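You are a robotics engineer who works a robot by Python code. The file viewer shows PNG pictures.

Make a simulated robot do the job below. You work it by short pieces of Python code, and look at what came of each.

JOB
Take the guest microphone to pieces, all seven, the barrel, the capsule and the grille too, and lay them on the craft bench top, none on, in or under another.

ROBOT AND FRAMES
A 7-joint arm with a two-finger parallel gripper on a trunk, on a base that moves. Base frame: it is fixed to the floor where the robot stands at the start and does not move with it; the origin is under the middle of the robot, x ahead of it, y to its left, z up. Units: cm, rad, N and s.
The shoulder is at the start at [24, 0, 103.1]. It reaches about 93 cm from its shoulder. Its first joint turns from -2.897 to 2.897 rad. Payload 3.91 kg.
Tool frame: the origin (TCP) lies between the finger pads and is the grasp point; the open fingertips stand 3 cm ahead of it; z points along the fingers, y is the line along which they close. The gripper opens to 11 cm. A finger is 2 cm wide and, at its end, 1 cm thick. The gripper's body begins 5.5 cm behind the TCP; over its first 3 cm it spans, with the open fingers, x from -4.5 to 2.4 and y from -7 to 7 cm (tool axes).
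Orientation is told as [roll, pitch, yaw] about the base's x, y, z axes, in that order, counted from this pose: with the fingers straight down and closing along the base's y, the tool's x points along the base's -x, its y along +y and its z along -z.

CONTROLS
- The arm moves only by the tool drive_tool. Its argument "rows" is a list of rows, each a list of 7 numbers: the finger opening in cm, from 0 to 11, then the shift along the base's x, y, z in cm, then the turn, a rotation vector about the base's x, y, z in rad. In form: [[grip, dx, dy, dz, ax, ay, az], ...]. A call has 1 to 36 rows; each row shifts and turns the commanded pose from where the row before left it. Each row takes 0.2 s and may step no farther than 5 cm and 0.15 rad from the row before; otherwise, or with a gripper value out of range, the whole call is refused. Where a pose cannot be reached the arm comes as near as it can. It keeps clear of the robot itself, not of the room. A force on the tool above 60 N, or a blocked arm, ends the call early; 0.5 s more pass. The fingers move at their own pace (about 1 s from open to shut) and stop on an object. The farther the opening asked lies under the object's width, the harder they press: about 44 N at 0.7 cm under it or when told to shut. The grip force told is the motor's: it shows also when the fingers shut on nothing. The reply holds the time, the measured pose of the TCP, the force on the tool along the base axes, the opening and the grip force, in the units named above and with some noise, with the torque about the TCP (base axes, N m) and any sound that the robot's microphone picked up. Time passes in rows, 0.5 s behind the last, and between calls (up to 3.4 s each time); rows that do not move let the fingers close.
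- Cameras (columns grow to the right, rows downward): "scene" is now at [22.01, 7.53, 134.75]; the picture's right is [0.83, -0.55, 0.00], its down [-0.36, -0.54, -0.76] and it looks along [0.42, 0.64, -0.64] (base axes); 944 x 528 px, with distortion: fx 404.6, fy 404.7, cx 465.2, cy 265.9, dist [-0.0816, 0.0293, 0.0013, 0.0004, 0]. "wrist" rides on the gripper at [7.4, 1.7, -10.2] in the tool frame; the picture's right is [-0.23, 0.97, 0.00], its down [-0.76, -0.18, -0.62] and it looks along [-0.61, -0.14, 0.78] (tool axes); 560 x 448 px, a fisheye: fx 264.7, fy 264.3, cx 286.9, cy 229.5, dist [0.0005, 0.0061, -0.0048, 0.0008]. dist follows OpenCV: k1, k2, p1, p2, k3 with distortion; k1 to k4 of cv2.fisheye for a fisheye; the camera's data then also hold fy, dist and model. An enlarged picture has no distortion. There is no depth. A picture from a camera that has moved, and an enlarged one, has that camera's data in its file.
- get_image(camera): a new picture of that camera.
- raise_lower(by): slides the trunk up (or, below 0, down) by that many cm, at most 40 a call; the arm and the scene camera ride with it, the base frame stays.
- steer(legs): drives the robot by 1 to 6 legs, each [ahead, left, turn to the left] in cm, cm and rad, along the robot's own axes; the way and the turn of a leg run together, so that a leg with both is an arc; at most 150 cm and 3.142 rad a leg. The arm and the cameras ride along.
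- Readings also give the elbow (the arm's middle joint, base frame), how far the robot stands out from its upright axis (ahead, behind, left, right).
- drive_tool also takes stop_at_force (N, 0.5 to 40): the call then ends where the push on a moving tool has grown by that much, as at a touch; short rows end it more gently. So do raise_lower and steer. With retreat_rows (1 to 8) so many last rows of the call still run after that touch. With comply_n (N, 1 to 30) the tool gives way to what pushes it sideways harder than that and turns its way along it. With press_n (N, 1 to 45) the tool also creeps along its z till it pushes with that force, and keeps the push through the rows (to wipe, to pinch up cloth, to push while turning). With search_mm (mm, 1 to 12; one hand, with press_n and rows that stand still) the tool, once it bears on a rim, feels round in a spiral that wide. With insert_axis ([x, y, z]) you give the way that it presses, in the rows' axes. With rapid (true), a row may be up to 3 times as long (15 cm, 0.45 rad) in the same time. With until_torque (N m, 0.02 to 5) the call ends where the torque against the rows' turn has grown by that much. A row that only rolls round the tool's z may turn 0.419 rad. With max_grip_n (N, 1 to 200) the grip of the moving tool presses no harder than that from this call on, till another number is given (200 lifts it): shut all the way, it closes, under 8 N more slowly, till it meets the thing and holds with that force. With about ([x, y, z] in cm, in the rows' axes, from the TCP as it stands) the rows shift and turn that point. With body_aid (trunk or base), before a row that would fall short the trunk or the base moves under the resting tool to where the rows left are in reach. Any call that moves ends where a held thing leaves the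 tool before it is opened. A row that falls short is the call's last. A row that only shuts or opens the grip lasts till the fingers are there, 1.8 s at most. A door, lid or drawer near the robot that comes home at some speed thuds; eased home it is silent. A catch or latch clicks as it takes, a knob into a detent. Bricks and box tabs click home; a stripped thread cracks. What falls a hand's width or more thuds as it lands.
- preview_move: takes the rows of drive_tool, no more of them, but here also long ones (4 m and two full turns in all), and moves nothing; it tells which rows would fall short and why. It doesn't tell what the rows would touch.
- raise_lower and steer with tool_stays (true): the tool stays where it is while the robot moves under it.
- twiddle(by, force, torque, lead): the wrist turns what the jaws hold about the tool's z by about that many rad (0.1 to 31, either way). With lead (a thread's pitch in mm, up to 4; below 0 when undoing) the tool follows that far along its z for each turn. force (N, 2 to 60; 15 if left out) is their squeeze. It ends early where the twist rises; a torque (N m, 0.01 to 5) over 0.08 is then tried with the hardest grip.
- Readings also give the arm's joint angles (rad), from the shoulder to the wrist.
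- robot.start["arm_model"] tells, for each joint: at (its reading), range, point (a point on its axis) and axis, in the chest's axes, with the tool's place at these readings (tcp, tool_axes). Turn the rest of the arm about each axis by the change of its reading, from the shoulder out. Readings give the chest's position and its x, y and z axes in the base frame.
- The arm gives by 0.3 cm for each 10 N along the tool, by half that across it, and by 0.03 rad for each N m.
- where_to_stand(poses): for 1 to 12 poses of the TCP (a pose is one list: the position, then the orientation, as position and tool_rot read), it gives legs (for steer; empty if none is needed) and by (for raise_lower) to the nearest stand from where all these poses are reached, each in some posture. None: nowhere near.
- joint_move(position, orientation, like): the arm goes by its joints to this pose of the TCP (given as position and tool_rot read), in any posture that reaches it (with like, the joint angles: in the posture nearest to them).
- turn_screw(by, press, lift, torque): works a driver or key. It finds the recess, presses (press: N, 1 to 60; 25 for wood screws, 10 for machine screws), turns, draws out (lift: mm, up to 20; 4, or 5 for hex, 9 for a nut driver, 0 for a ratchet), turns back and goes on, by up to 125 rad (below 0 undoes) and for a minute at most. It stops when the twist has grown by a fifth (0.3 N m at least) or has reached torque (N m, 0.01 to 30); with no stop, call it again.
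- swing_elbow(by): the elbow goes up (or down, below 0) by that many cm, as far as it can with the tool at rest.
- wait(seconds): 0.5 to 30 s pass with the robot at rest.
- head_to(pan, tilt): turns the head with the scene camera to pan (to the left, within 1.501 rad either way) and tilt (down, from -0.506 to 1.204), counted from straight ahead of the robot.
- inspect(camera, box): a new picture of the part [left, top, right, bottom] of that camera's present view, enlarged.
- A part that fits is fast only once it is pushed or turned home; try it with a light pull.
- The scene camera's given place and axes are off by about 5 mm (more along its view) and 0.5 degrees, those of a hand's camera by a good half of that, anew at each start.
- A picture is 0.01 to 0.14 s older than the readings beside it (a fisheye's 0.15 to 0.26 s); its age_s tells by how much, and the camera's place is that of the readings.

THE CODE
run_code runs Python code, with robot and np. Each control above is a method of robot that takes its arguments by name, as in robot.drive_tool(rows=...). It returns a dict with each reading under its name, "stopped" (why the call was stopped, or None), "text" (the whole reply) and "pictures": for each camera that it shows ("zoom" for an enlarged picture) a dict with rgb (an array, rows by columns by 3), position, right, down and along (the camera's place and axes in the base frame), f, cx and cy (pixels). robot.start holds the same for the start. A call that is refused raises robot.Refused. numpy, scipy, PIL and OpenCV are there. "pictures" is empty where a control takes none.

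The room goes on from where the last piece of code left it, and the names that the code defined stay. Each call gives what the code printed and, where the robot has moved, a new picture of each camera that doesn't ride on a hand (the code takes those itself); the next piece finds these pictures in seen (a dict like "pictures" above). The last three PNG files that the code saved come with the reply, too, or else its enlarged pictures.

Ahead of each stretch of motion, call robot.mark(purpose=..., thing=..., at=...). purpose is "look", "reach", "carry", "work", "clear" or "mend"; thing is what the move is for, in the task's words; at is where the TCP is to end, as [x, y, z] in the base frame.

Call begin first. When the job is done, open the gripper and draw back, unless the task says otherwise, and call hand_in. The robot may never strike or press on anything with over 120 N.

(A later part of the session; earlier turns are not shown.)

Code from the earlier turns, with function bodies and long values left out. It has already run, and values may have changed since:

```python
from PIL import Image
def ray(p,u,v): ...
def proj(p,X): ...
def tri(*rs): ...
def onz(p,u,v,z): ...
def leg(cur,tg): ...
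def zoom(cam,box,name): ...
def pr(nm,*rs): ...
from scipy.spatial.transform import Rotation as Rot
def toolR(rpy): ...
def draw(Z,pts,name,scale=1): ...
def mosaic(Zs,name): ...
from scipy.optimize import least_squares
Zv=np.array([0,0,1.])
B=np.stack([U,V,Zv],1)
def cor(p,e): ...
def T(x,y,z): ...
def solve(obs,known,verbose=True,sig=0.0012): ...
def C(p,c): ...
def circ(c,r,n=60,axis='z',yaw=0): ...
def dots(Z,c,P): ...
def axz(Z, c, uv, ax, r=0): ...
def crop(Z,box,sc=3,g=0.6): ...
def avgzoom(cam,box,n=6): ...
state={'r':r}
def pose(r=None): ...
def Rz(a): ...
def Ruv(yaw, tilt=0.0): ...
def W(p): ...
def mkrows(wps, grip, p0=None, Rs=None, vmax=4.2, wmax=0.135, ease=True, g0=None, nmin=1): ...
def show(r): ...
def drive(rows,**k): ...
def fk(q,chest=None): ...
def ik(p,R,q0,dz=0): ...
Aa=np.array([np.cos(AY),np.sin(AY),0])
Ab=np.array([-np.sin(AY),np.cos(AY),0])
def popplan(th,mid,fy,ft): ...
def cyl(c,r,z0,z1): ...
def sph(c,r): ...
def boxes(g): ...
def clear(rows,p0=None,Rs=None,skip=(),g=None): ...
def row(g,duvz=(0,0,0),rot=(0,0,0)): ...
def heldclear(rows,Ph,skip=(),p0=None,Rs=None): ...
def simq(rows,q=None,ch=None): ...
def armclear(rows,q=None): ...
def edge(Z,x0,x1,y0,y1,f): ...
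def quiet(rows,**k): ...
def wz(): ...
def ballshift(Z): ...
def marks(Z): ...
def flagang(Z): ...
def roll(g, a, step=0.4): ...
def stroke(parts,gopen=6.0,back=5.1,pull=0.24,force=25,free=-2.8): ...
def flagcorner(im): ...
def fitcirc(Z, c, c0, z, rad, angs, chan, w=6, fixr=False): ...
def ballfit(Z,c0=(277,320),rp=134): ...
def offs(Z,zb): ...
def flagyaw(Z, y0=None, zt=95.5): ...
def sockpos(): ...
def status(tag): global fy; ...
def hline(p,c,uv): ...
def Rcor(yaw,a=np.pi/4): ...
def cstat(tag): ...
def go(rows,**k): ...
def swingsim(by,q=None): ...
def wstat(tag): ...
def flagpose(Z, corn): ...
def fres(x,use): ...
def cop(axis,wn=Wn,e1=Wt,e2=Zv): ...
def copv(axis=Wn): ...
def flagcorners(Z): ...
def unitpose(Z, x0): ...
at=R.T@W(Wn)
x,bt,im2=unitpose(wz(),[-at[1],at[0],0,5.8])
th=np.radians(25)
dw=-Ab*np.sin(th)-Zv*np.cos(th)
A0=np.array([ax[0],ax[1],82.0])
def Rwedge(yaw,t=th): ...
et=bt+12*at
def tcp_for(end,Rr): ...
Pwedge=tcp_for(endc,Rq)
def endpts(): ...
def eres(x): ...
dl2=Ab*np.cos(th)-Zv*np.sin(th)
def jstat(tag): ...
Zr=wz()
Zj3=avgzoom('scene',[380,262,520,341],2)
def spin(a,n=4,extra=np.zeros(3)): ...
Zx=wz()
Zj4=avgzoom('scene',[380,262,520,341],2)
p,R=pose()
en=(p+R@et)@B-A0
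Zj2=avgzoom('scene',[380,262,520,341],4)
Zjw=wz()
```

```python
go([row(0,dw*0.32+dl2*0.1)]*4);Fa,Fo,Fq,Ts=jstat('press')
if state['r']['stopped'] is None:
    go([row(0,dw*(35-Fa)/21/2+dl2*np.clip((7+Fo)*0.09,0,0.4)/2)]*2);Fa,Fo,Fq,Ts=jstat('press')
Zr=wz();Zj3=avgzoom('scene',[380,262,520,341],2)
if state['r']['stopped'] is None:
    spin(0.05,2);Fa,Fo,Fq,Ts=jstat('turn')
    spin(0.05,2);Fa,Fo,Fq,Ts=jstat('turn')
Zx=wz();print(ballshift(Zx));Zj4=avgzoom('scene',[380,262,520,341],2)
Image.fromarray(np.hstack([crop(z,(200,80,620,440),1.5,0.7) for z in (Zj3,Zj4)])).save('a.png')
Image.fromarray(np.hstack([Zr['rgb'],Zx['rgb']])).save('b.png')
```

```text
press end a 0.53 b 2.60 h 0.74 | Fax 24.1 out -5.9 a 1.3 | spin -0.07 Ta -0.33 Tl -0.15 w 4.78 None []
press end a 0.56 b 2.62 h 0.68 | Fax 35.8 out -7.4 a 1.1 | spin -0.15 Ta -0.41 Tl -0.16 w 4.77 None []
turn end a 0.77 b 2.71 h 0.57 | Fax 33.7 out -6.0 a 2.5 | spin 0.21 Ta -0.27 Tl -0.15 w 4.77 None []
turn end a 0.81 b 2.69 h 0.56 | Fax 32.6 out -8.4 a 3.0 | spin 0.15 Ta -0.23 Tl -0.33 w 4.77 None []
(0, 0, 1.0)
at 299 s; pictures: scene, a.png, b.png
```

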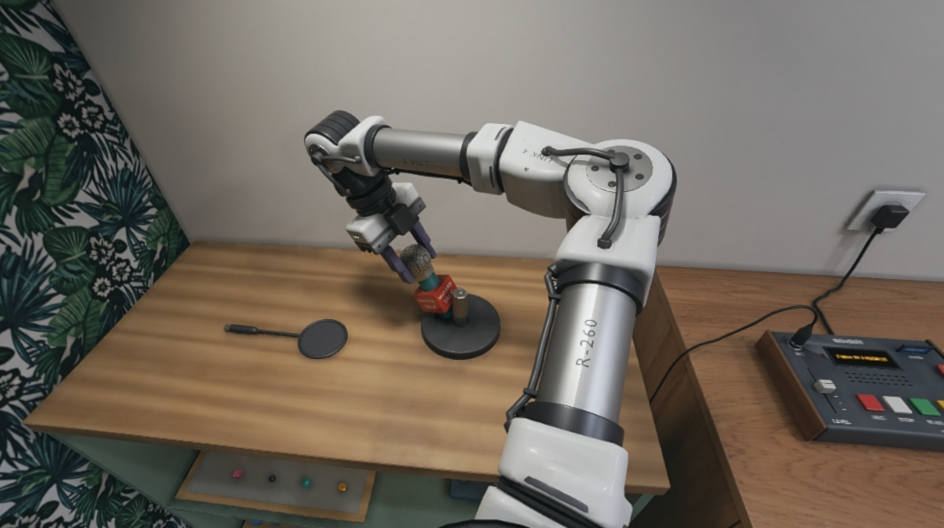

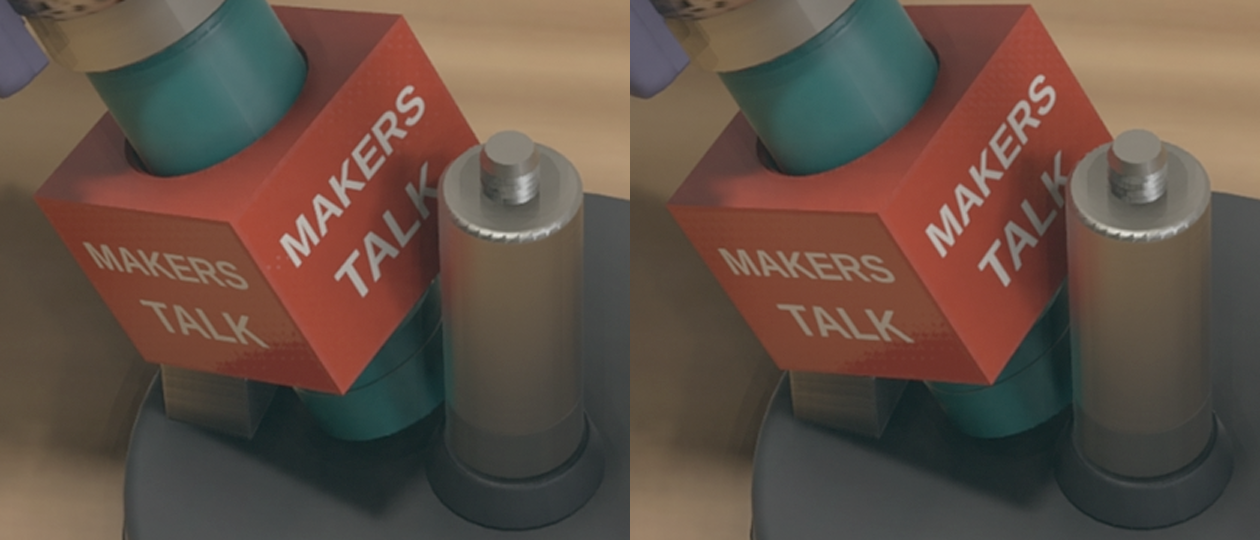

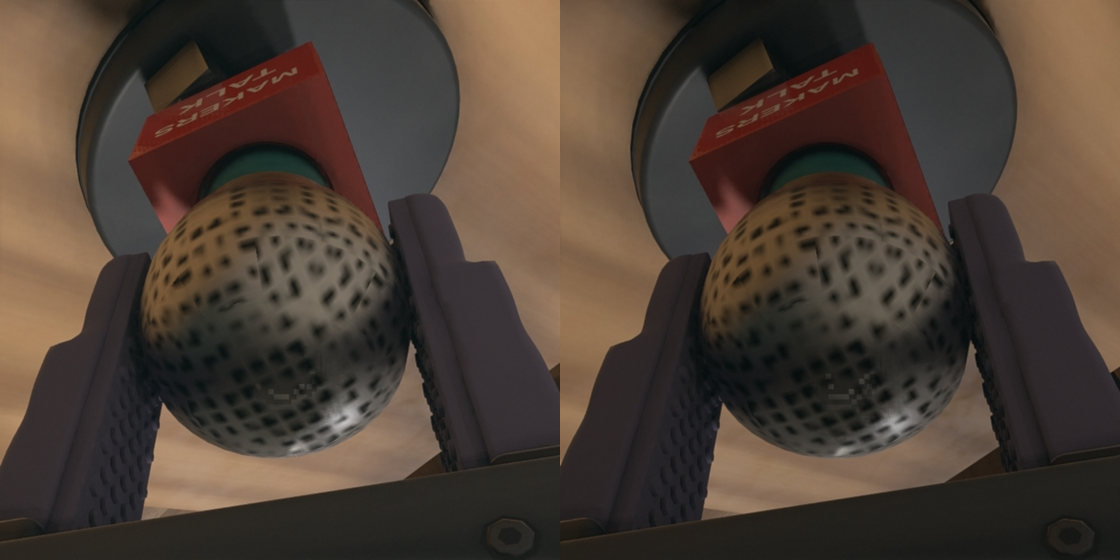

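```python
def jam(tag):
    Fa,Fo,Fq,Ts=jstat(tag);r=state['r'];p,R=pose();F=np.array(r['contact_force'])@B+[0,0,2.7];Tq=np.array(r['ft_torque'])@B
    at_=(R@at)@B;Tq=Tq-np.cross(((R@bt)@B+5.5*at_)/100,[0,0,-2.7]);rim=((R@et)@B+1.6*dl2)/100
    M=(Tq-np.cross(rim,F))@Aa;print('    binding moment %.2f'%M,'tilt %.3f'%np.arccos(-at_[2]));return Fa,M,Fq,Ts
robot.mark(purpose='work',thing='grille of the guest microphone',at=Pwedge.tolist())
go([row(0,-dw*0.8-dl2*0.2),row(0,-dw*0.9-dl2*0.2),row(0,-dw*0.6-Aa*0.2),row(0,-Aa*0.45,dw*0.05)]);jam('free')
p,R=pose();en=(p+R@et)@B-A0
go([row(0,Aa*(-0.17-en@Aa)+Ab*(2.64+0.466*(en[2]-0.89)-en@Ab)+dw*0.1)]+[row(0,dw*0.2)]*7,stop_at_force=4);jam('touch')
def tip(a,n=2,ax_=0.):
    p,R=pose();e=(R@et)@B;w_=-Aa*a/n
    return go([row(0,-np.cross(w_,e)+dw*ax_/n,w_)]*n)
tip(0.04,4,1.4);Fa,M,Fq,Ts=jam('press')
Zj2=avgzoom('scene',[380,262,520,341],4);Image.fromarray(crop(Zj2,(150,30,650,450),2,0.7)).save('a.png')
```

```text
free end a -0.18 b 2.99 h 1.28 | Fax -0.2 out -0.7 a 0.4 | spin 0.00 Ta 0.03 Tl -0.07 w 4.77 None []
    binding moment 0.04 tilt 0.442
touch end a -0.13 b 2.74 h 0.93 | Fax 0.7 out -0.2 a -0.7 | spin 0.00 Ta 0.16 Tl 0.11 w 4.77 stopped in row 5: the force on the tool changed by as much a []
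    binding moment 0.10 tilt 0.437
press end a -0.22 b 2.68 h 0.87 | Fax 25.9 out -3.1 a -1.0 | spin 0.03 Ta 0.09 Tl 0.09 w 4.77 None []
    binding moment 0.07 tilt 0.470
at 302 s; pictures: scene, a.png
```

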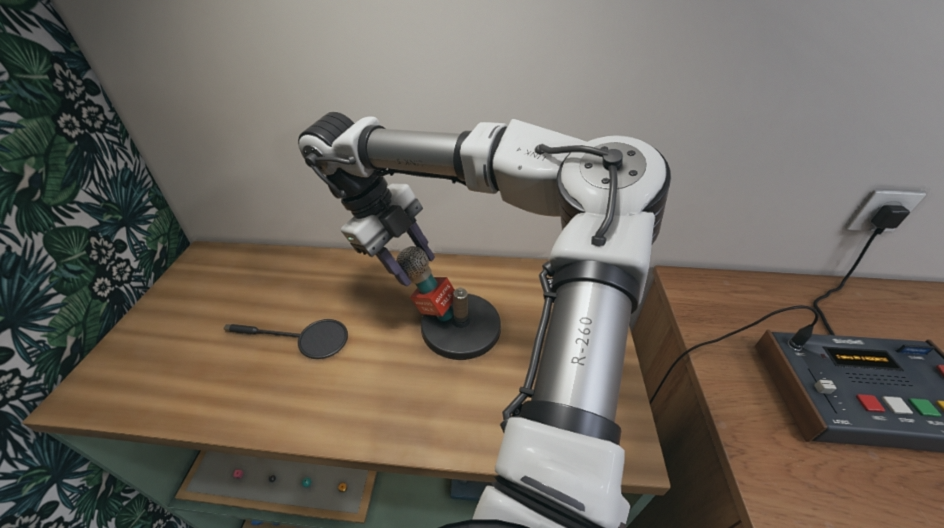

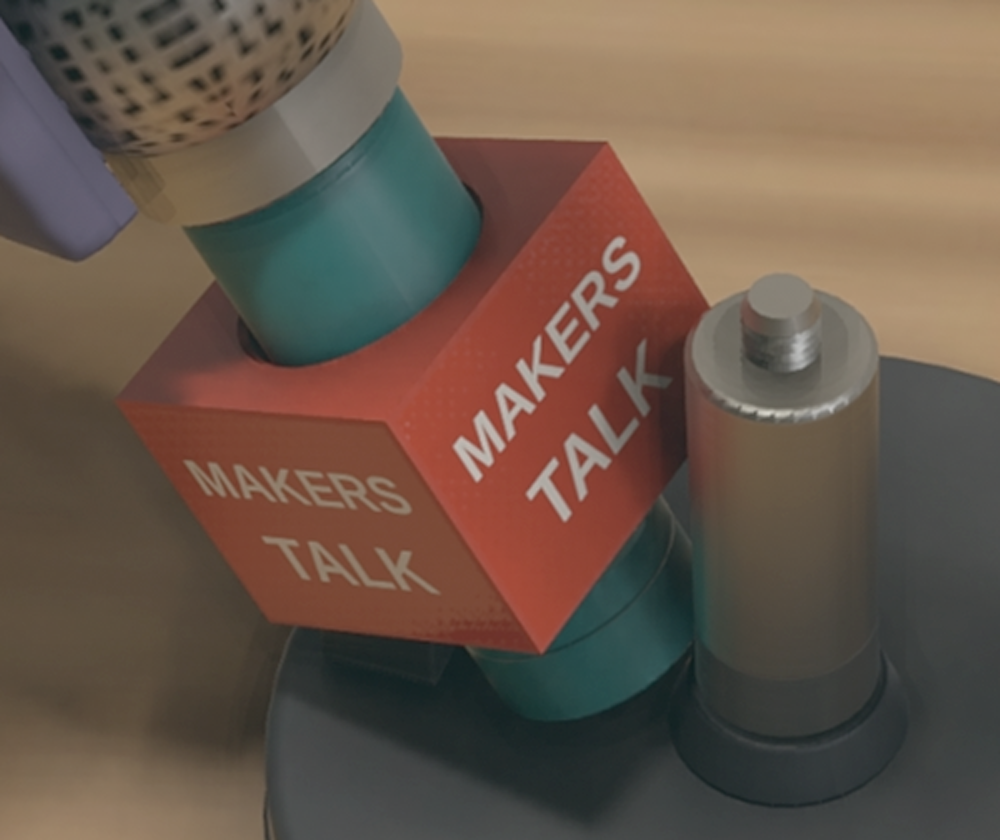

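```python
def updth():
    global dw,dl2
    p,R=pose();t_=np.arccos(-((R@at)@B)[2]);dw=-Ab*np.sin(t_)-Zv*np.cos(t_);dl2=Ab*np.cos(t_)-Zv*np.sin(t_);return t_
for i in range(5):
    tip(0.035,2,np.clip((33-Fa)/22,-0.3,0.35));t_=updth();Fa,M,Fq,Ts=jam('tip')
    if M>0.65 or state['r']['stopped'] or abs(Fq)>4: break
Zr=wz();Zj3=avgzoom('scene',[380,262,520,341],2)
if M>0.3 and state['r']['stopped'] is None:
    spin(0.04,2);Fa,M,Fq,Ts=jam('turn')
    spin(0.04,2);Fa,M,Fq,Ts=jam('turn')
Zx=wz();print(ballshift(Zx));Zj4=avgzoom('scene',[380,262,520,341],2)
Image.fromarray(np.hstack([crop(z,(180,80,620,440),1.5,0.7) for z in (Zj3,Zj4)])).save('a.png')
Image.fromarray(np.hstack([Zr['rgb'],Zx['rgb']])).save('b.png')
```

```text
tip end a -0.24 b 2.42 h 0.89 | Fax 32.9 out -8.2 a -2.0 | spin 0.22 Ta -0.03 Tl 0.33 w 4.77 None []
    binding moment 0.35 tilt 0.513
tip end a -0.30 b 2.37 h 1.00 | Fax 34.6 out -10.7 a -2.0 | spin 0.22 Ta -0.08 Tl 0.31 w 4.77 None []
    binding moment 0.57 tilt 0.550
tip end a -0.36 b 2.33 h 1.03 | Fax 31.6 out -12.5 a -2.2 | spin 0.07 Ta -0.21 Tl 0.27 w 4.77 None []
    binding moment 0.70 tilt 0.594
turn end a -0.25 b 2.48 h 0.91 | Fax 29.4 out -6.8 a -0.7 | spin 0.20 Ta 0.02 Tl 0.25 w 4.78 None []
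    binding moment 0.26 tilt 0.590
turn end a -0.32 b 2.76 h 0.89 | Fax 30.5 out -5.2 a -2.5 | spin 0.31 Ta 0.00 Tl 0.33 w 4.78 None []
    binding moment 0.01 tilt 0.585
(0, -2, 0.92)
at 306 s; pictures: scene, a.png, b.png
```

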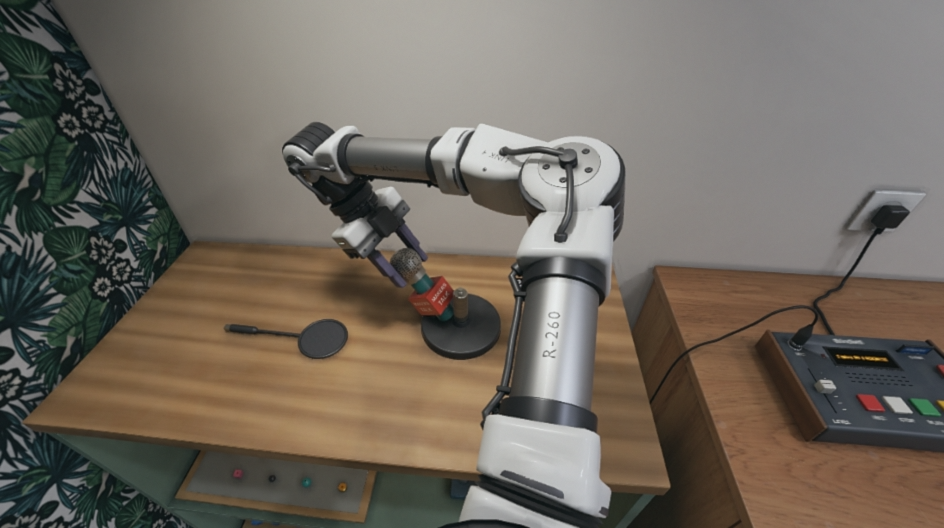

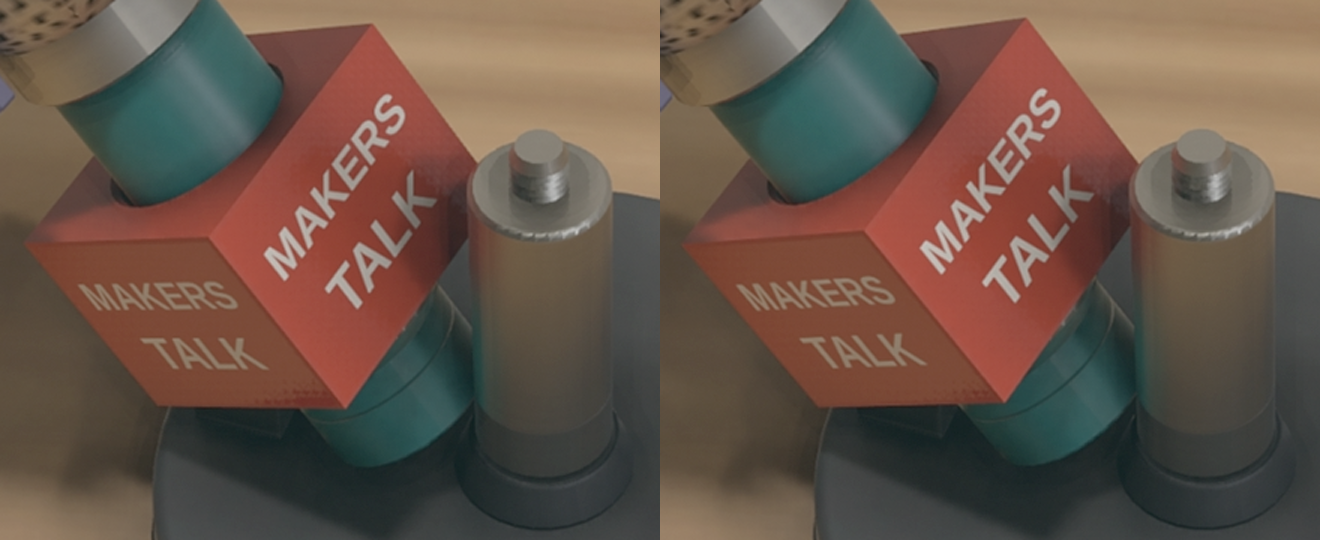

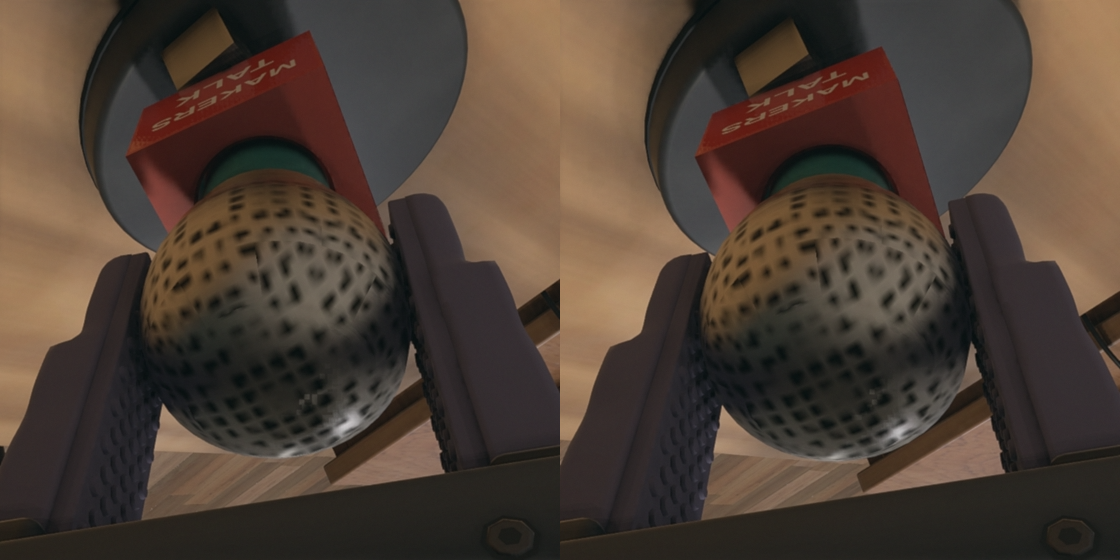

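```python
ims=[Zj4];Zr=wz()
for i in range(3):
    spin(0.06,2,dw*np.clip((35-Fa)/22,-0.2,0.25));Fa,M,Fq,Ts=jam('turn');print('    ball',ballshift(wz()))
    ims.append(avgzoom('scene',[380,262,520,341],2))
    if abs(Fq)>5 or state['r']['stopped']: break
Zx=wz()
Image.fromarray(np.hstack([crop(z,(180,80,620,440),1.5,0.7) for z in (ims[0],ims[-1])])).save('a.png')
Image.fromarray(np.hstack([Zr['rgb'],Zx['rgb']])).save('b.png')
```

```text
turn end a -0.31 b 2.86 h 0.81 | Fax 35.8 out -4.7 a -1.7 | spin 0.27 Ta 0.00 Tl 0.25 w 4.78 None []
    binding moment -0.16 tilt 0.577
    ball (0, 0, 0.99)
turn end a -0.35 b 2.86 h 0.81 | Fax 33.6 out -3.7 a -1.1 | spin 0.25 Ta 0.03 Tl 0.21 w 4.78 None []
    binding moment -0.22 tilt 0.579
    ball (0, -1, 0.98)
turn end a -0.39 b 2.84 h 0.83 | Fax 35.9 out -2.4 a -0.8 | spin 0.26 Ta 0.06 Tl 0.28 w 4.78 None []
    binding moment -0.39 tilt 0.579
    ball (0, -1, 0.98)
at 308 s; pictures: scene, a.png, b.png
```

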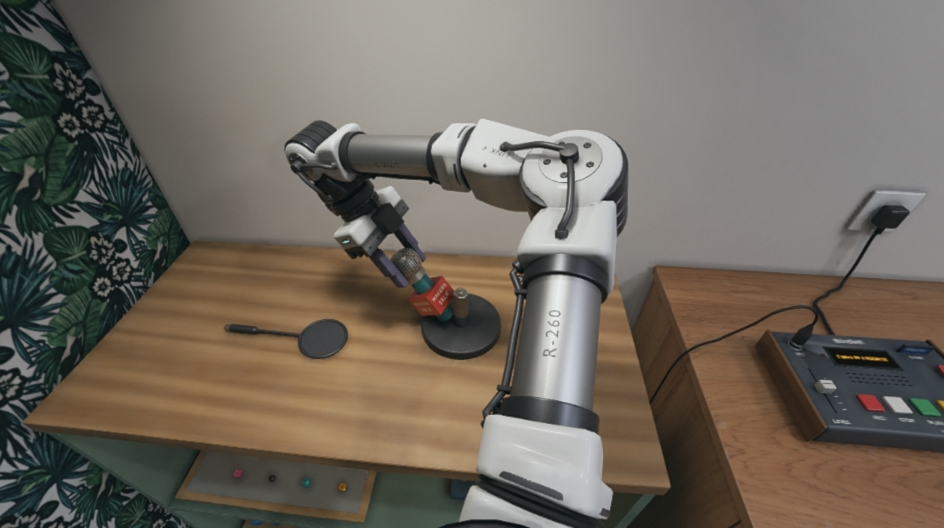

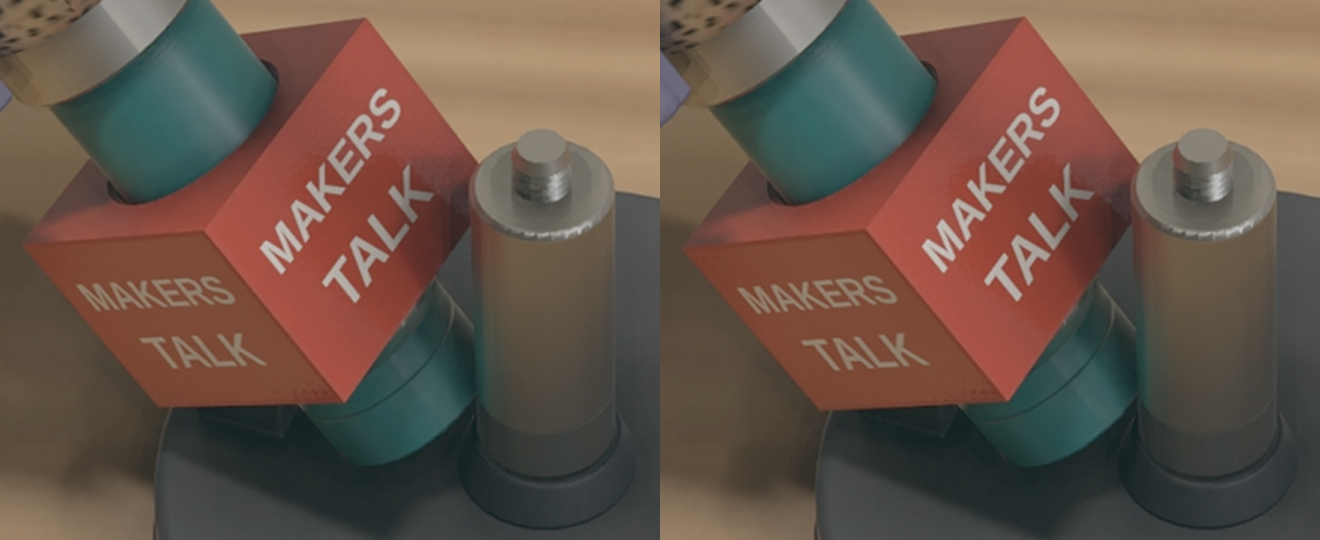

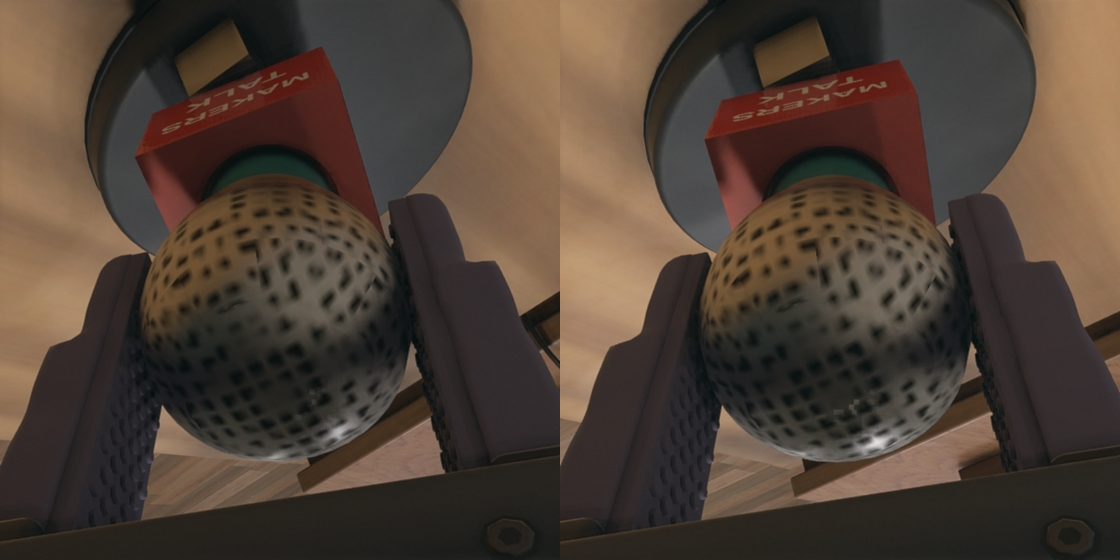

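```python
for i in range(3):
    spin(0.12,3,dw*np.clip((35-Fa)/22,-0.2,0.2));Fa,M,Fq,Ts=jam('turn');print('    ball',ballshift(wz()))
    ims.append(avgzoom('scene',[380,262,520,341],2))
    if abs(Fq)>5 or state['r']['stopped']: break
Zx=wz()
Image.fromarray(np.hstack([crop(z,(180,80,620,440),1.5,0.7) for z in (ims[0],ims[-1])])).save('a.png')
Image.fromarray(np.hstack([Zr['rgb'],Zx['rgb']])).save('b.png')
```

```text
turn end a -0.42 b 2.85 h 0.82 | Fax 34.2 out -3.4 a -2.3 | spin 0.15 Ta 0.15 Tl 0.33 w 4.78 None []
    binding moment -0.14 tilt 0.579
    ball (0, -1, 0.98)
turn end a -0.47 b 2.68 h 0.84 | Fax 36.7 out -4.8 a -3.0 | spin 0.09 Ta 0.09 Tl 0.30 w 4.78 None []
    binding moment -0.06 tilt 0.582
    ball (0, -1, 0.97)
turn end a -0.54 b 2.65 h 0.87 | Fax 33.7 out -4.4 a -1.8 | spin 0.02 Ta 0.01 Tl 0.27 w 4.78 None []
    binding moment -0.13 tilt 0.585
    ball (0, -1, 0.97)
at 311 s; pictures: scene, a.png, b.png
```

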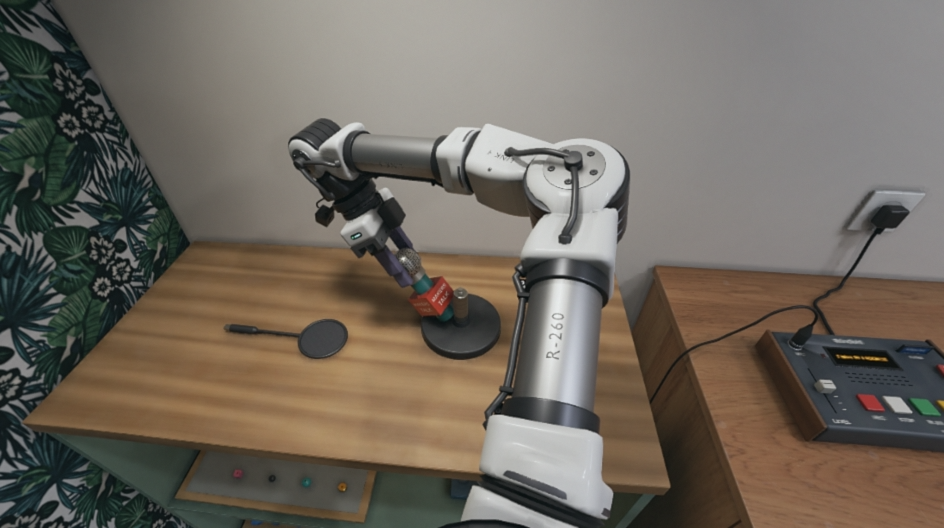

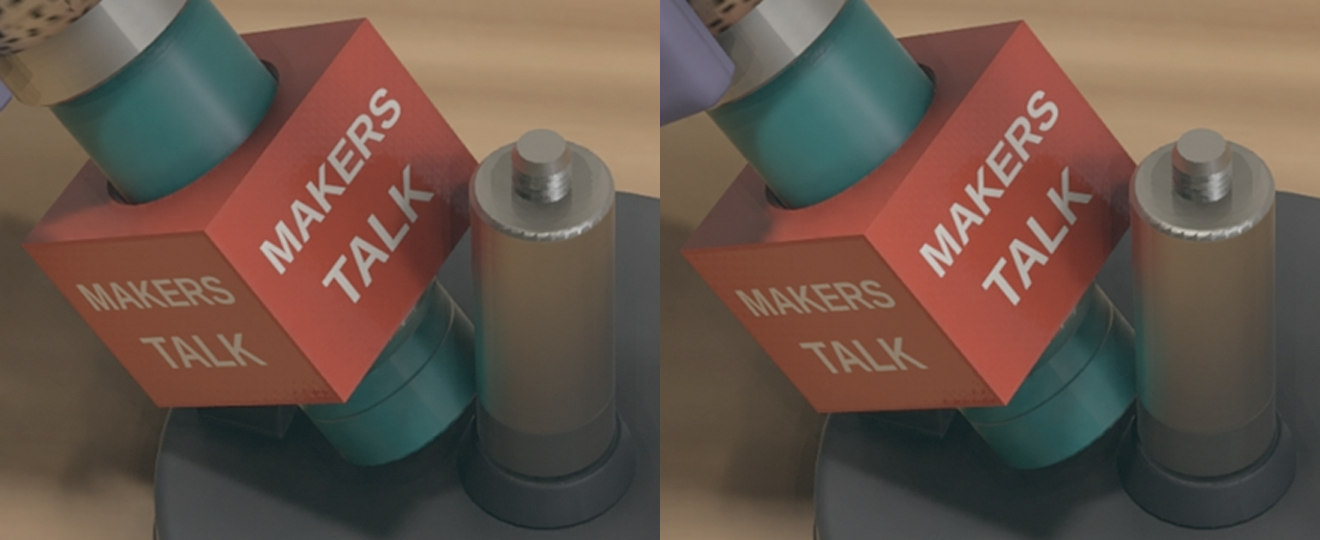

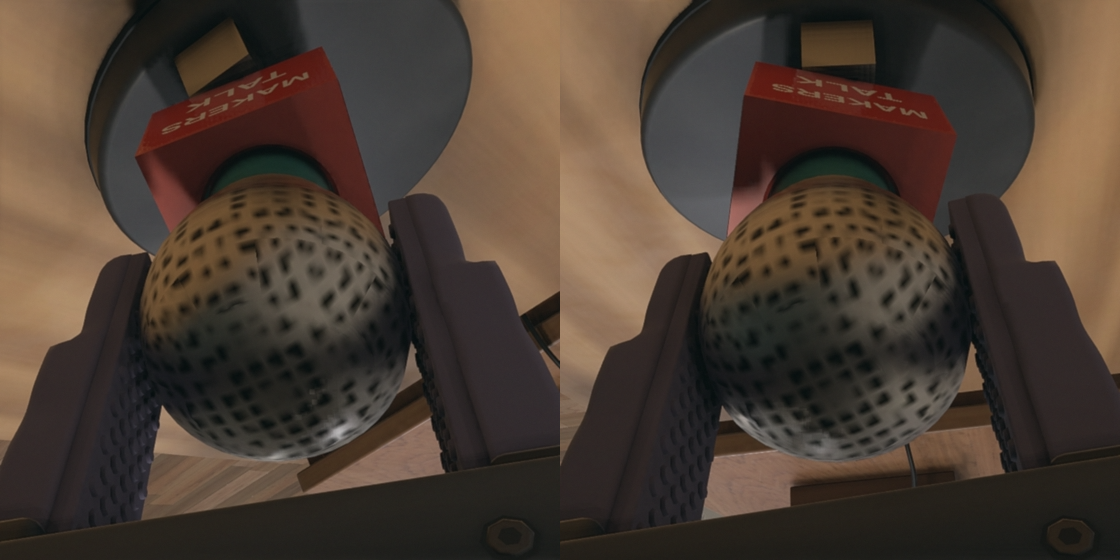

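```python
def pnp(Z,cs):
    # cs: top-left, top-right, bottom-left, bottom-right corners of the flag's side that faces the wrist camera
    p,R=pose();Zc=C(Z,'w');bt=R.T@(W(ballfit(Z))-p);L=np.array([[2.5,-2.5,-2],[2.5,2.5,-2],[2.5,-2.5,2],[2.5,2.5,2]])
    def res(x): return (proj(Zc,p+(x[3:6]+L@Rot.from_rotvec(x[:3]).as_matrix().T)@R.T)-np.array(cs)).ravel()
    so=least_squares(res,[0,0,0,0,0,8.5]);dv=so.x[3:6]-bt
    print('flag axis',np.round(Rot.from_rotvec(so.x[:3]).as_matrix()[:,2],3).tolist(),'from ball',np.round(dv/np.linalg.norm(dv),3).tolist(),round(np.linalg.norm(dv),2),'yaw',round(so.x[2],2),'ball',bt,'res',np.round(so.fun,1))
    return Rot.from_rotvec(so.x[:3]).as_matrix()[:,2],dv/np.linalg.norm(dv),bt,so.x[2]
a1,a2,bt,fyaw=pnp(Zx,[(184,95),(397,135),(196,62),(375,96)])
p,R=pose();print('sag direction in tool',R.T@W(dl2))
```

```text
flag axis [-0.079, -0.042, 0.996] from ball [-0.098, -0.041, 0.994] 7.75 yaw 0.41 ball [ 0.06 -0.15  0.74] res [-0.3  0.1  0.3 -0.1  0.4 -0.1 -0.4  0.1]
sag direction in tool [0.98 0.2  0.08]
at 311 s; pictures: none, as the robot has not moved
```

```python
at=np.array([-0.097,-0.042,1.0]);at/=np.linalg.norm(at);Rat=Rot.from_rotvec(np.cross([0,0,1],at)).as_matrix();et=bt+12*at
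fl=np.array([[2.5*x,2.5*y,z] for x,y in [(1,t) for t in np.linspace(-1,1,7)]+[(-1,t) for t in np.linspace(-1,1,7)]+[(t,1) for t in np.linspace(-1,1,7)]+[(t,-1) for t in np.linspace(-1,1,7)] for z in (5.5,6.8,8.2,9.5)])@Rz(fyaw).T
Pun=np.vstack([cyl([0,0],1.6,3,12)@B,fl])@Rat.T+bt
spot=np.array([73.0,40.0,80.0]);YS=-1.7;Rs_=Rwedge(YS,0.0);Pset=tcp_for(spot,Rs_)
robot.mark(purpose='carry',thing='barrel of the guest microphone',at=Pset.tolist())
go([row(0,-dw*0.7),row(0,-dw*1.0),row(0,-dw*1.0)]);jstat('out')
p,R=pose();en=(p+R@et)@B
rows=mkrows([(p+W(-dw*2.2),R),(tcp_for([80.2,40.6,85.2],Rwedge(-1.62,0.42)),Rwedge(-1.62,0.42)),(tcp_for([74.2,40.1,83.2],Rwedge(YS,0.08)),Rwedge(YS,0.08)),(Pset+[0,0,0.8],Rs_)],0,vmax=2.8,wmax=0.11)
print(len(rows),Rot.from_matrix(Rwedge(-1.62,0.58)@R.T).as_rotvec());heldclear(rows,Pun);clear(rows,g=4.9);armclear(rows)
pv=robot.preview_move(rows=rows)['text'];print(pv)
```

```text
out end a -0.24 b 2.90 h 2.01 | Fax 0.2 out -1.9 a -0.1 | spin -0.00 Ta -0.07 Tl 0.04 w 4.78 None []
10 [ 0.05 -0.   -0.04]
held {'bench': (0.8, 9), 'stem': (0.7, 0), 'foot': (1.5, 0), 'block': (0.1, 0)}
{'stem': (7.3, 'f2', 0)}
arm axis {} end q [ 0.91  1.8  -1.33  2.3  -1.28  1.49 -0.02] elbow [ 63.33   2.91 112.04]
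every row is in reach
at 312 s; pictures: scene
```

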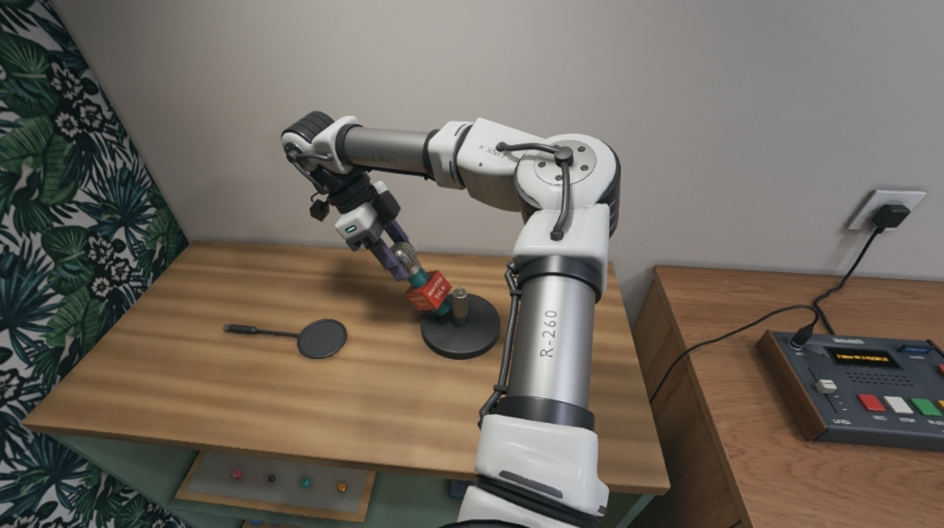

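```python
rows=mkrows([(p+W(-dw*1.5+Zv*0.9),R),(tcp_for([80.2,40.6,85.2],Rwedge(-1.62,0.42)),Rwedge(-1.62,0.42)),(tcp_for([74.2,40.1,83.2],Rwedge(YS,0.08)),Rwedge(YS,0.08)),(Pset+[0,0,0.8],Rs_)],0,vmax=2.8,wmax=0.11)
heldclear(rows,Pun)
r=drive(rows)
if r['stopped'] is None: r=drive([row(0,(0,0,-0.2))]*7,stop_at_force=4)
Zx=wz();Image.fromarray(Zx['rgb']).save('b.png');print(Pset@B)
Zu=avgzoom('scene',[340,315,480,415],2);Image.fromarray(Zu['rgb']).save('a.png')
```

```text
held {'bench': (0.8, 9), 'stem': (0.7, 0), 'foot': (1.5, 0), 'block': (0.3, 0)}
t 314.6 uvz [73.13 39.9  93.46] rot [0.038, 0.104, -1.277] F [ 0.25  0.32 -3.5 ] T [-0.01  0.03  0.  ] w 4.78 ff 44.0 
  q [0.918, 1.813, -1.344, 2.302, -1.274, 1.468, -0.028] elbow [ 62.83   3.16 112.62] stopped None
  > joints allow a turn about the tool's z of: [3.142, -2.967]
  > stops so far: 1
t 316.0 uvz [73.17 39.96 92.92] rot [0.038, 0.102, -1.277] F [-0.18  0.08 -2.5 ] T [-0.    0.02  0.  ] w 4.78 ff 44.0 
  q [0.918, 1.808, -1.356, 2.304, -1.286, 1.463, -0.028] elbow [ 63.07   2.83 112.42] stopped stopped in row 5: the force on the tool changed by as much as was asked; the commanded pose now lies on the row's line, as far along as the tool got
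  > joints allow a turn about the tool's z of: [3.142, -2.967]
  > stops so far: 1
  > stopped in row 5: the force on the tool changed by as much as was asked; the commanded pose now lies on the row's line, as far along as the tool got
[73.1  39.86 92.74]
at 316 s; pictures: scene, b.png, a.png
```

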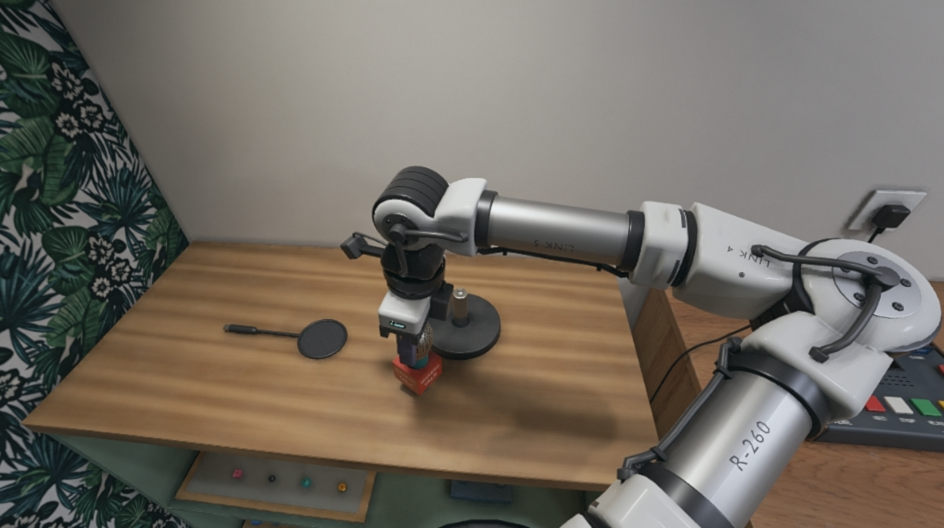

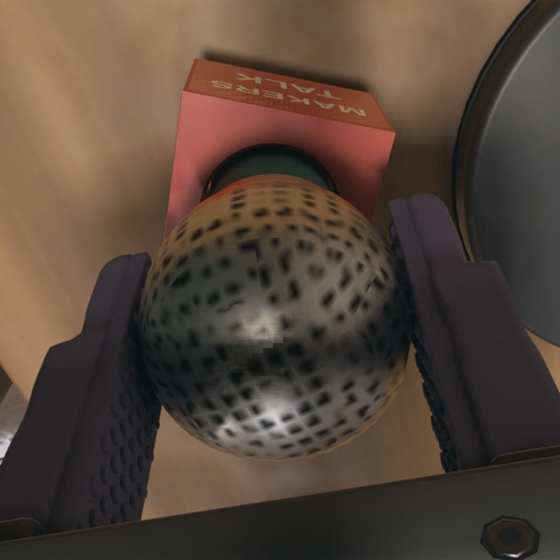

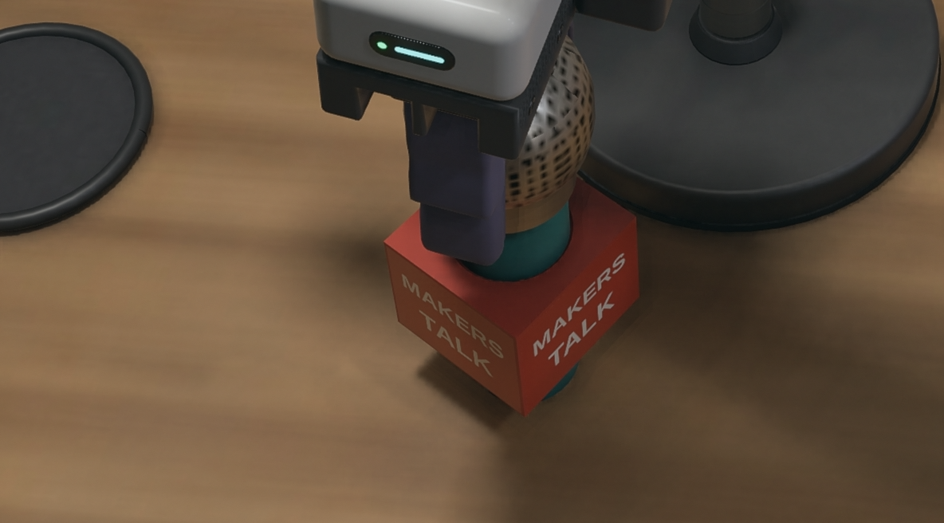

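```python
robot.mark(purpose='work',thing='grille of the guest microphone',at=W([73.0,40.0,93.3]).tolist())
go([row(6.4)])
b0=ballfit(wz());print('ball',b0)
p,R=pose();yh=YS
rows=mkrows([(W([b0[0]+0.05,b0[1],93.35]),Ruv(yh-0.15))],6.4,nmin=2,ease=False)+roll(6.4,-2.45)
r=drive(rows)
Zx=wz();b1=ballfit(Zx);print('ball',b1,'tcp',pose()[0]@B);Image.fromarray(Zx['rgb']).save('b.png')
```

```text
ball [73.18 40.05 91.88]
t 319.3 uvz [73.23 40.07 93.39] rot [0.0, 0.0, 2.399] F [-0.16  0.62 -0.3 ] T [ 0.01 -0.   -0.02] w 6.37 ff 0.2 
  q [0.862, 1.908, -1.405, 2.251, -1.204, 1.484, 2.562] elbow [ 63.87   4.83 116.06] stopped None
  > joints allow a turn about the tool's z of: [0.524, -5.585]
  > stops so far: 1
ball [73.25 40.33 92.28] tcp [73.23 40.07 93.39]
at 319 s; pictures: scene, b.png
```

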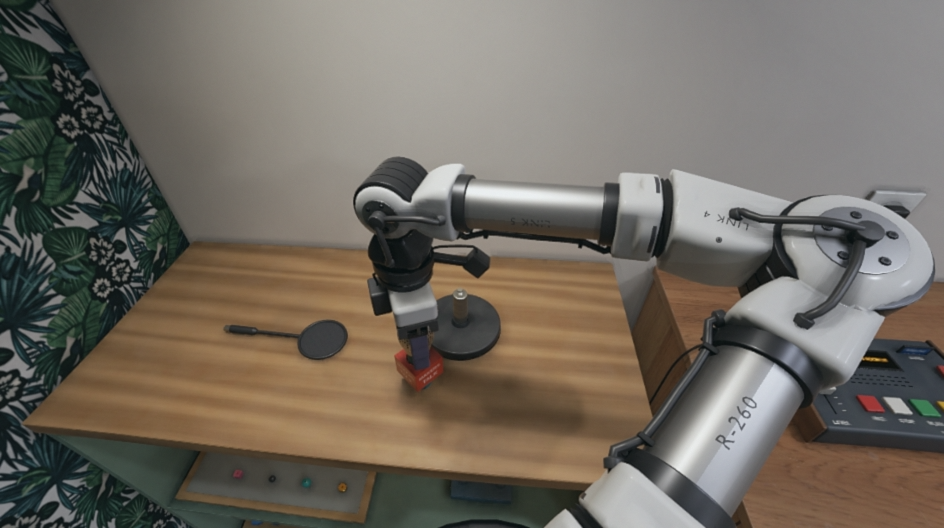

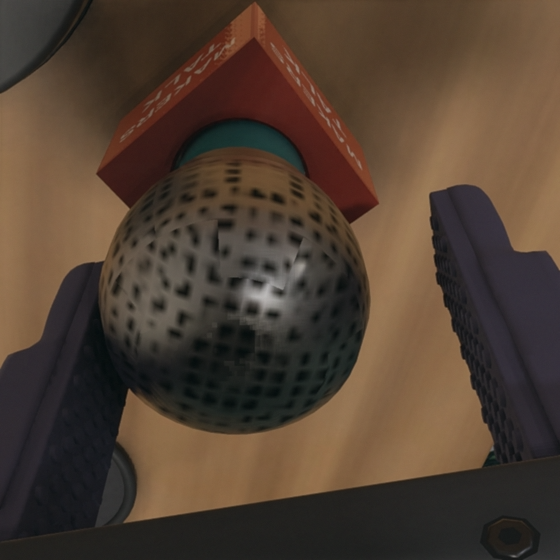

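```python
b1=ballfit(Zx,(235,297),134);print('ball',b1,'tcp',pose()[0]@B,'in tool',pose()[1].T@(W(b1)-pose()[0]))
Zu2=avgzoom('scene',[340,315,480,415],2)
Image.fromarray(np.hstack([Zu['rgb'][:,300:700],Zu2['rgb'][:,300:700]])).save('a.png')
cs=np.array([onz(C(Zx,'w'),*uv,86.5) for uv in [(97,174),(254,36),(379,203)]])@B;print(cs,(cs[0]+cs[2])/2,np.linalg.norm(cs[0]-cs[1]),np.linalg.norm(cs[2]-cs[1]))
print(onz(C(Zx,'w'),254,2,82.5)@B)
```

```text
ball [73.98 39.9  92.36] tcp [73.23 40.07 93.39] in tool [ 0.45 -0.62  1.03]
[[77.61 40.6  86.5 ]
 [74.32 36.74 86.5 ]
 [70.53 40.05 86.5 ]] [74.07 40.32 86.5 ] 5.068619249930816 5.033860399452867
[74.39 36.86 82.5 ]
at 319 s; pictures: a.png
```

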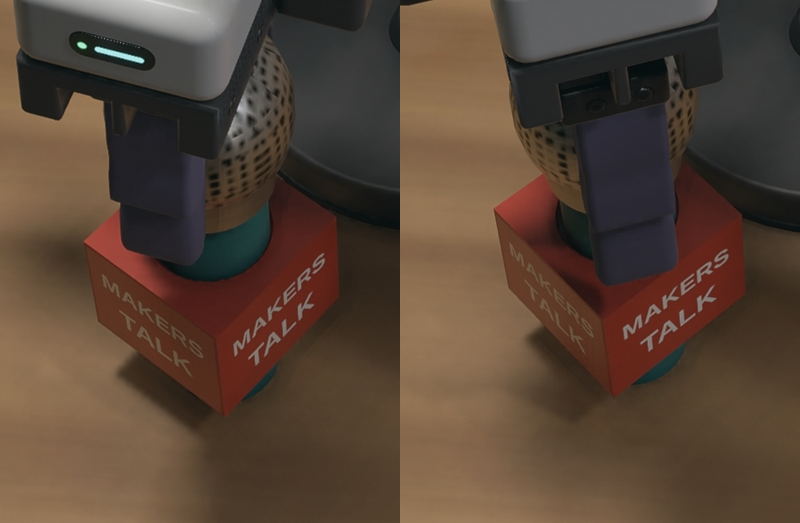

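```python
Zx2=avgzoom('wrist',[200,110,380,290],3);Image.fromarray(np.hstack([Zx['rgb'],Zx2['rgb']])).save('b.png')
print(np.abs(Zx2['rgb'].astype(float)-Zx['rgb']).mean())
def pnp2(Z,pts3,uvs,x0):
    Zc=C(Z,'w')
    def res(x): return (proj(Zc,(x[3:6]+np.array(pts3)@(Rot.from_rotvec([x[0],x[1],0]).as_matrix()@Rz(x[2])).T)@B.T)-np.array(uvs)).ravel()
    so=least_squares(res,x0);print(np.round(so.x,3).tolist(),np.round(so.fun,1));return so.x
x=pnp2(Zx2,[(2.5,-2.5,2),(-2.5,-2.5,2),(-2.5,2.5,2),(-2.5,-2.5,-2)],[(97,174),(254,36),(379,203),(254,2)],[0,0,0.85,74,40.3,84.5])
```

```text
3.331432823129252
[0.029, -0.017, 0.856, 74.096, 40.327, 84.602] [-0.5 -0.1  0.1  0.4  0.2 -0.5  0.2  0.1]
at 319 s; pictures: b.png
```

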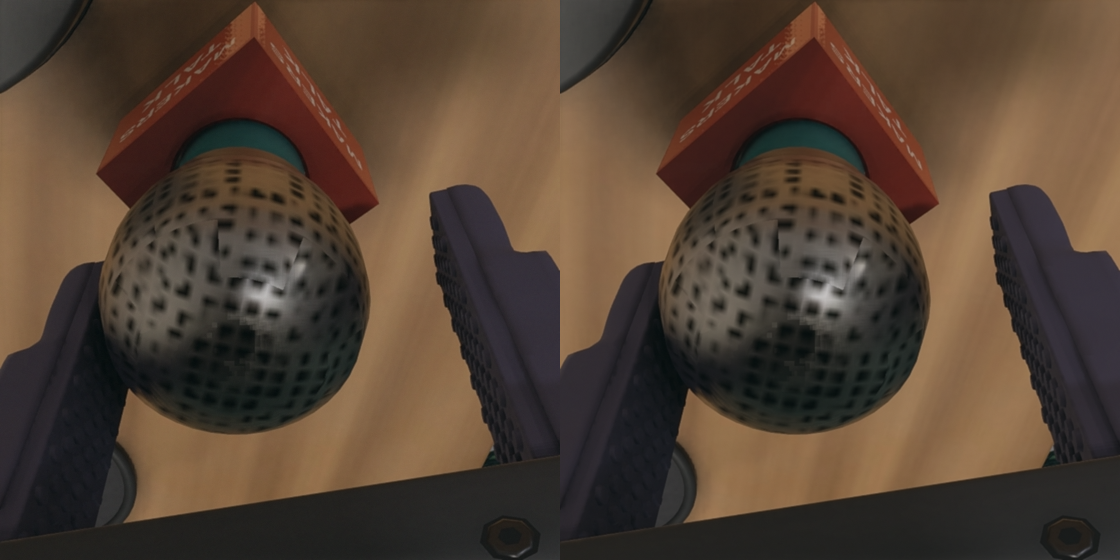

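```python
r=robot.wait(seconds=1.0);state['r']=r;show(r)
Zx3=avgzoom('wrist',[200,110,380,290],3);Image.fromarray(np.hstack([Zx2['rgb'],Zx3['rgb']])).save('b.png')
print(ballfit(Zx3,(235,297),134))
```

```text
t 320.3 uvz [73.23 40.08 93.39] rot [0.001, 0.001, 2.404] F [0.73 0.66 0.2 ] T [-0.01 -0.03  0.04] w 6.37 ff 0.1 
  q [0.862, 1.908, -1.405, 2.251, -1.204, 1.484, 2.56] elbow [ 63.87   4.83 116.06] stopped None
  > mean force: [0.06, 0.24, 0.19]
  > stops so far: 1
[73.88 40.09 92.36]
at 320 s; pictures: scene, b.png
```

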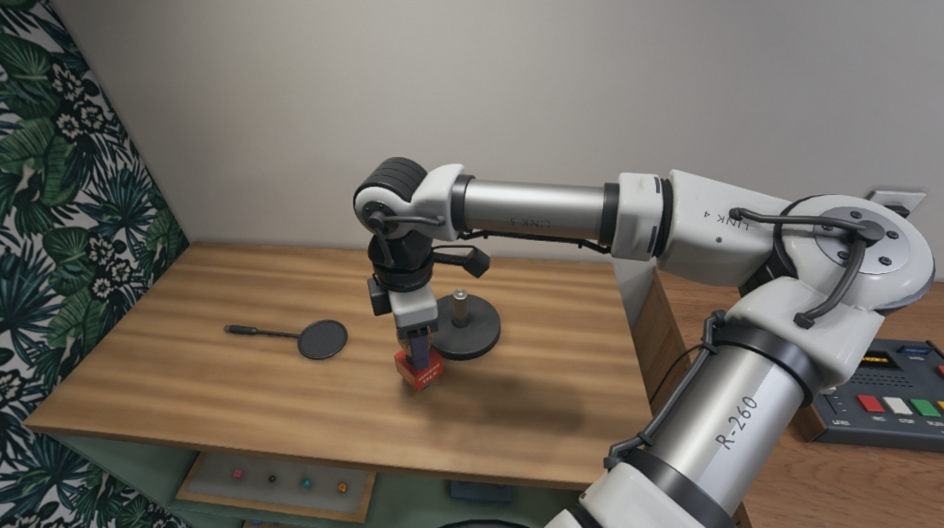

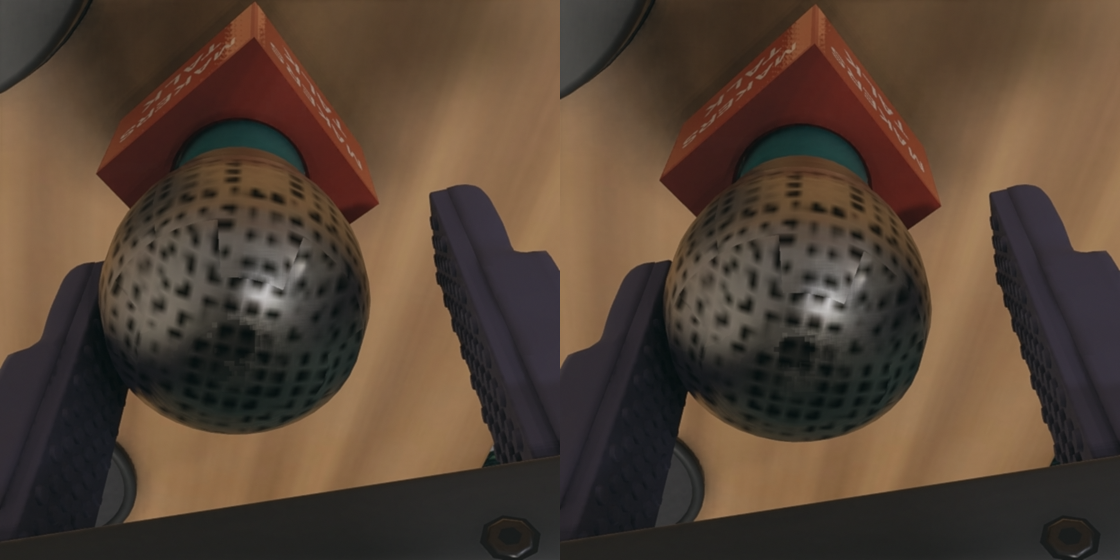

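```python
p,R=pose();b1=ballfit(Zx3,(237,304),134)
tg=np.array([73.95,40.2,93.35])
robot.mark(purpose='work',thing='grille of the guest microphone',at=W(tg).tolist())
r=quiet([row(5.8,(tg-p@B)/2)]*2+[row(0)],max_grip_n=25)
Zr=wz();f0=flagyaw(Zr,zt=86.5);print('ball',ballfit(Zr)-pose()[0]@B,'flag yaw',f0)
r=quiet([row(0,(0,0,-0.25))]*2+roll(0,1.2))
Zx=wz();print('flag yaw',flagyaw(Zx,zt=86.5));Image.fromarray(np.hstack([Zr['rgb'],Zx['rgb']])).save('b.png')
```

```text
yaw 2.404 z 93.4 F [ 0.95 -0.32  0.2 ] Tz 0.02 w 4.89 ff 26.0 None []
ball [ 0.09 -0.11 -1.17] flag yaw 0.8662220856322129
yaw -2.682 z 93.33 F [ 1.51  1.41 12.5 ] Tz -0.04 w 4.89 ff 26.0 None []
flag yaw 0.9624526284469954
at 324 s; pictures: scene, b.png
```

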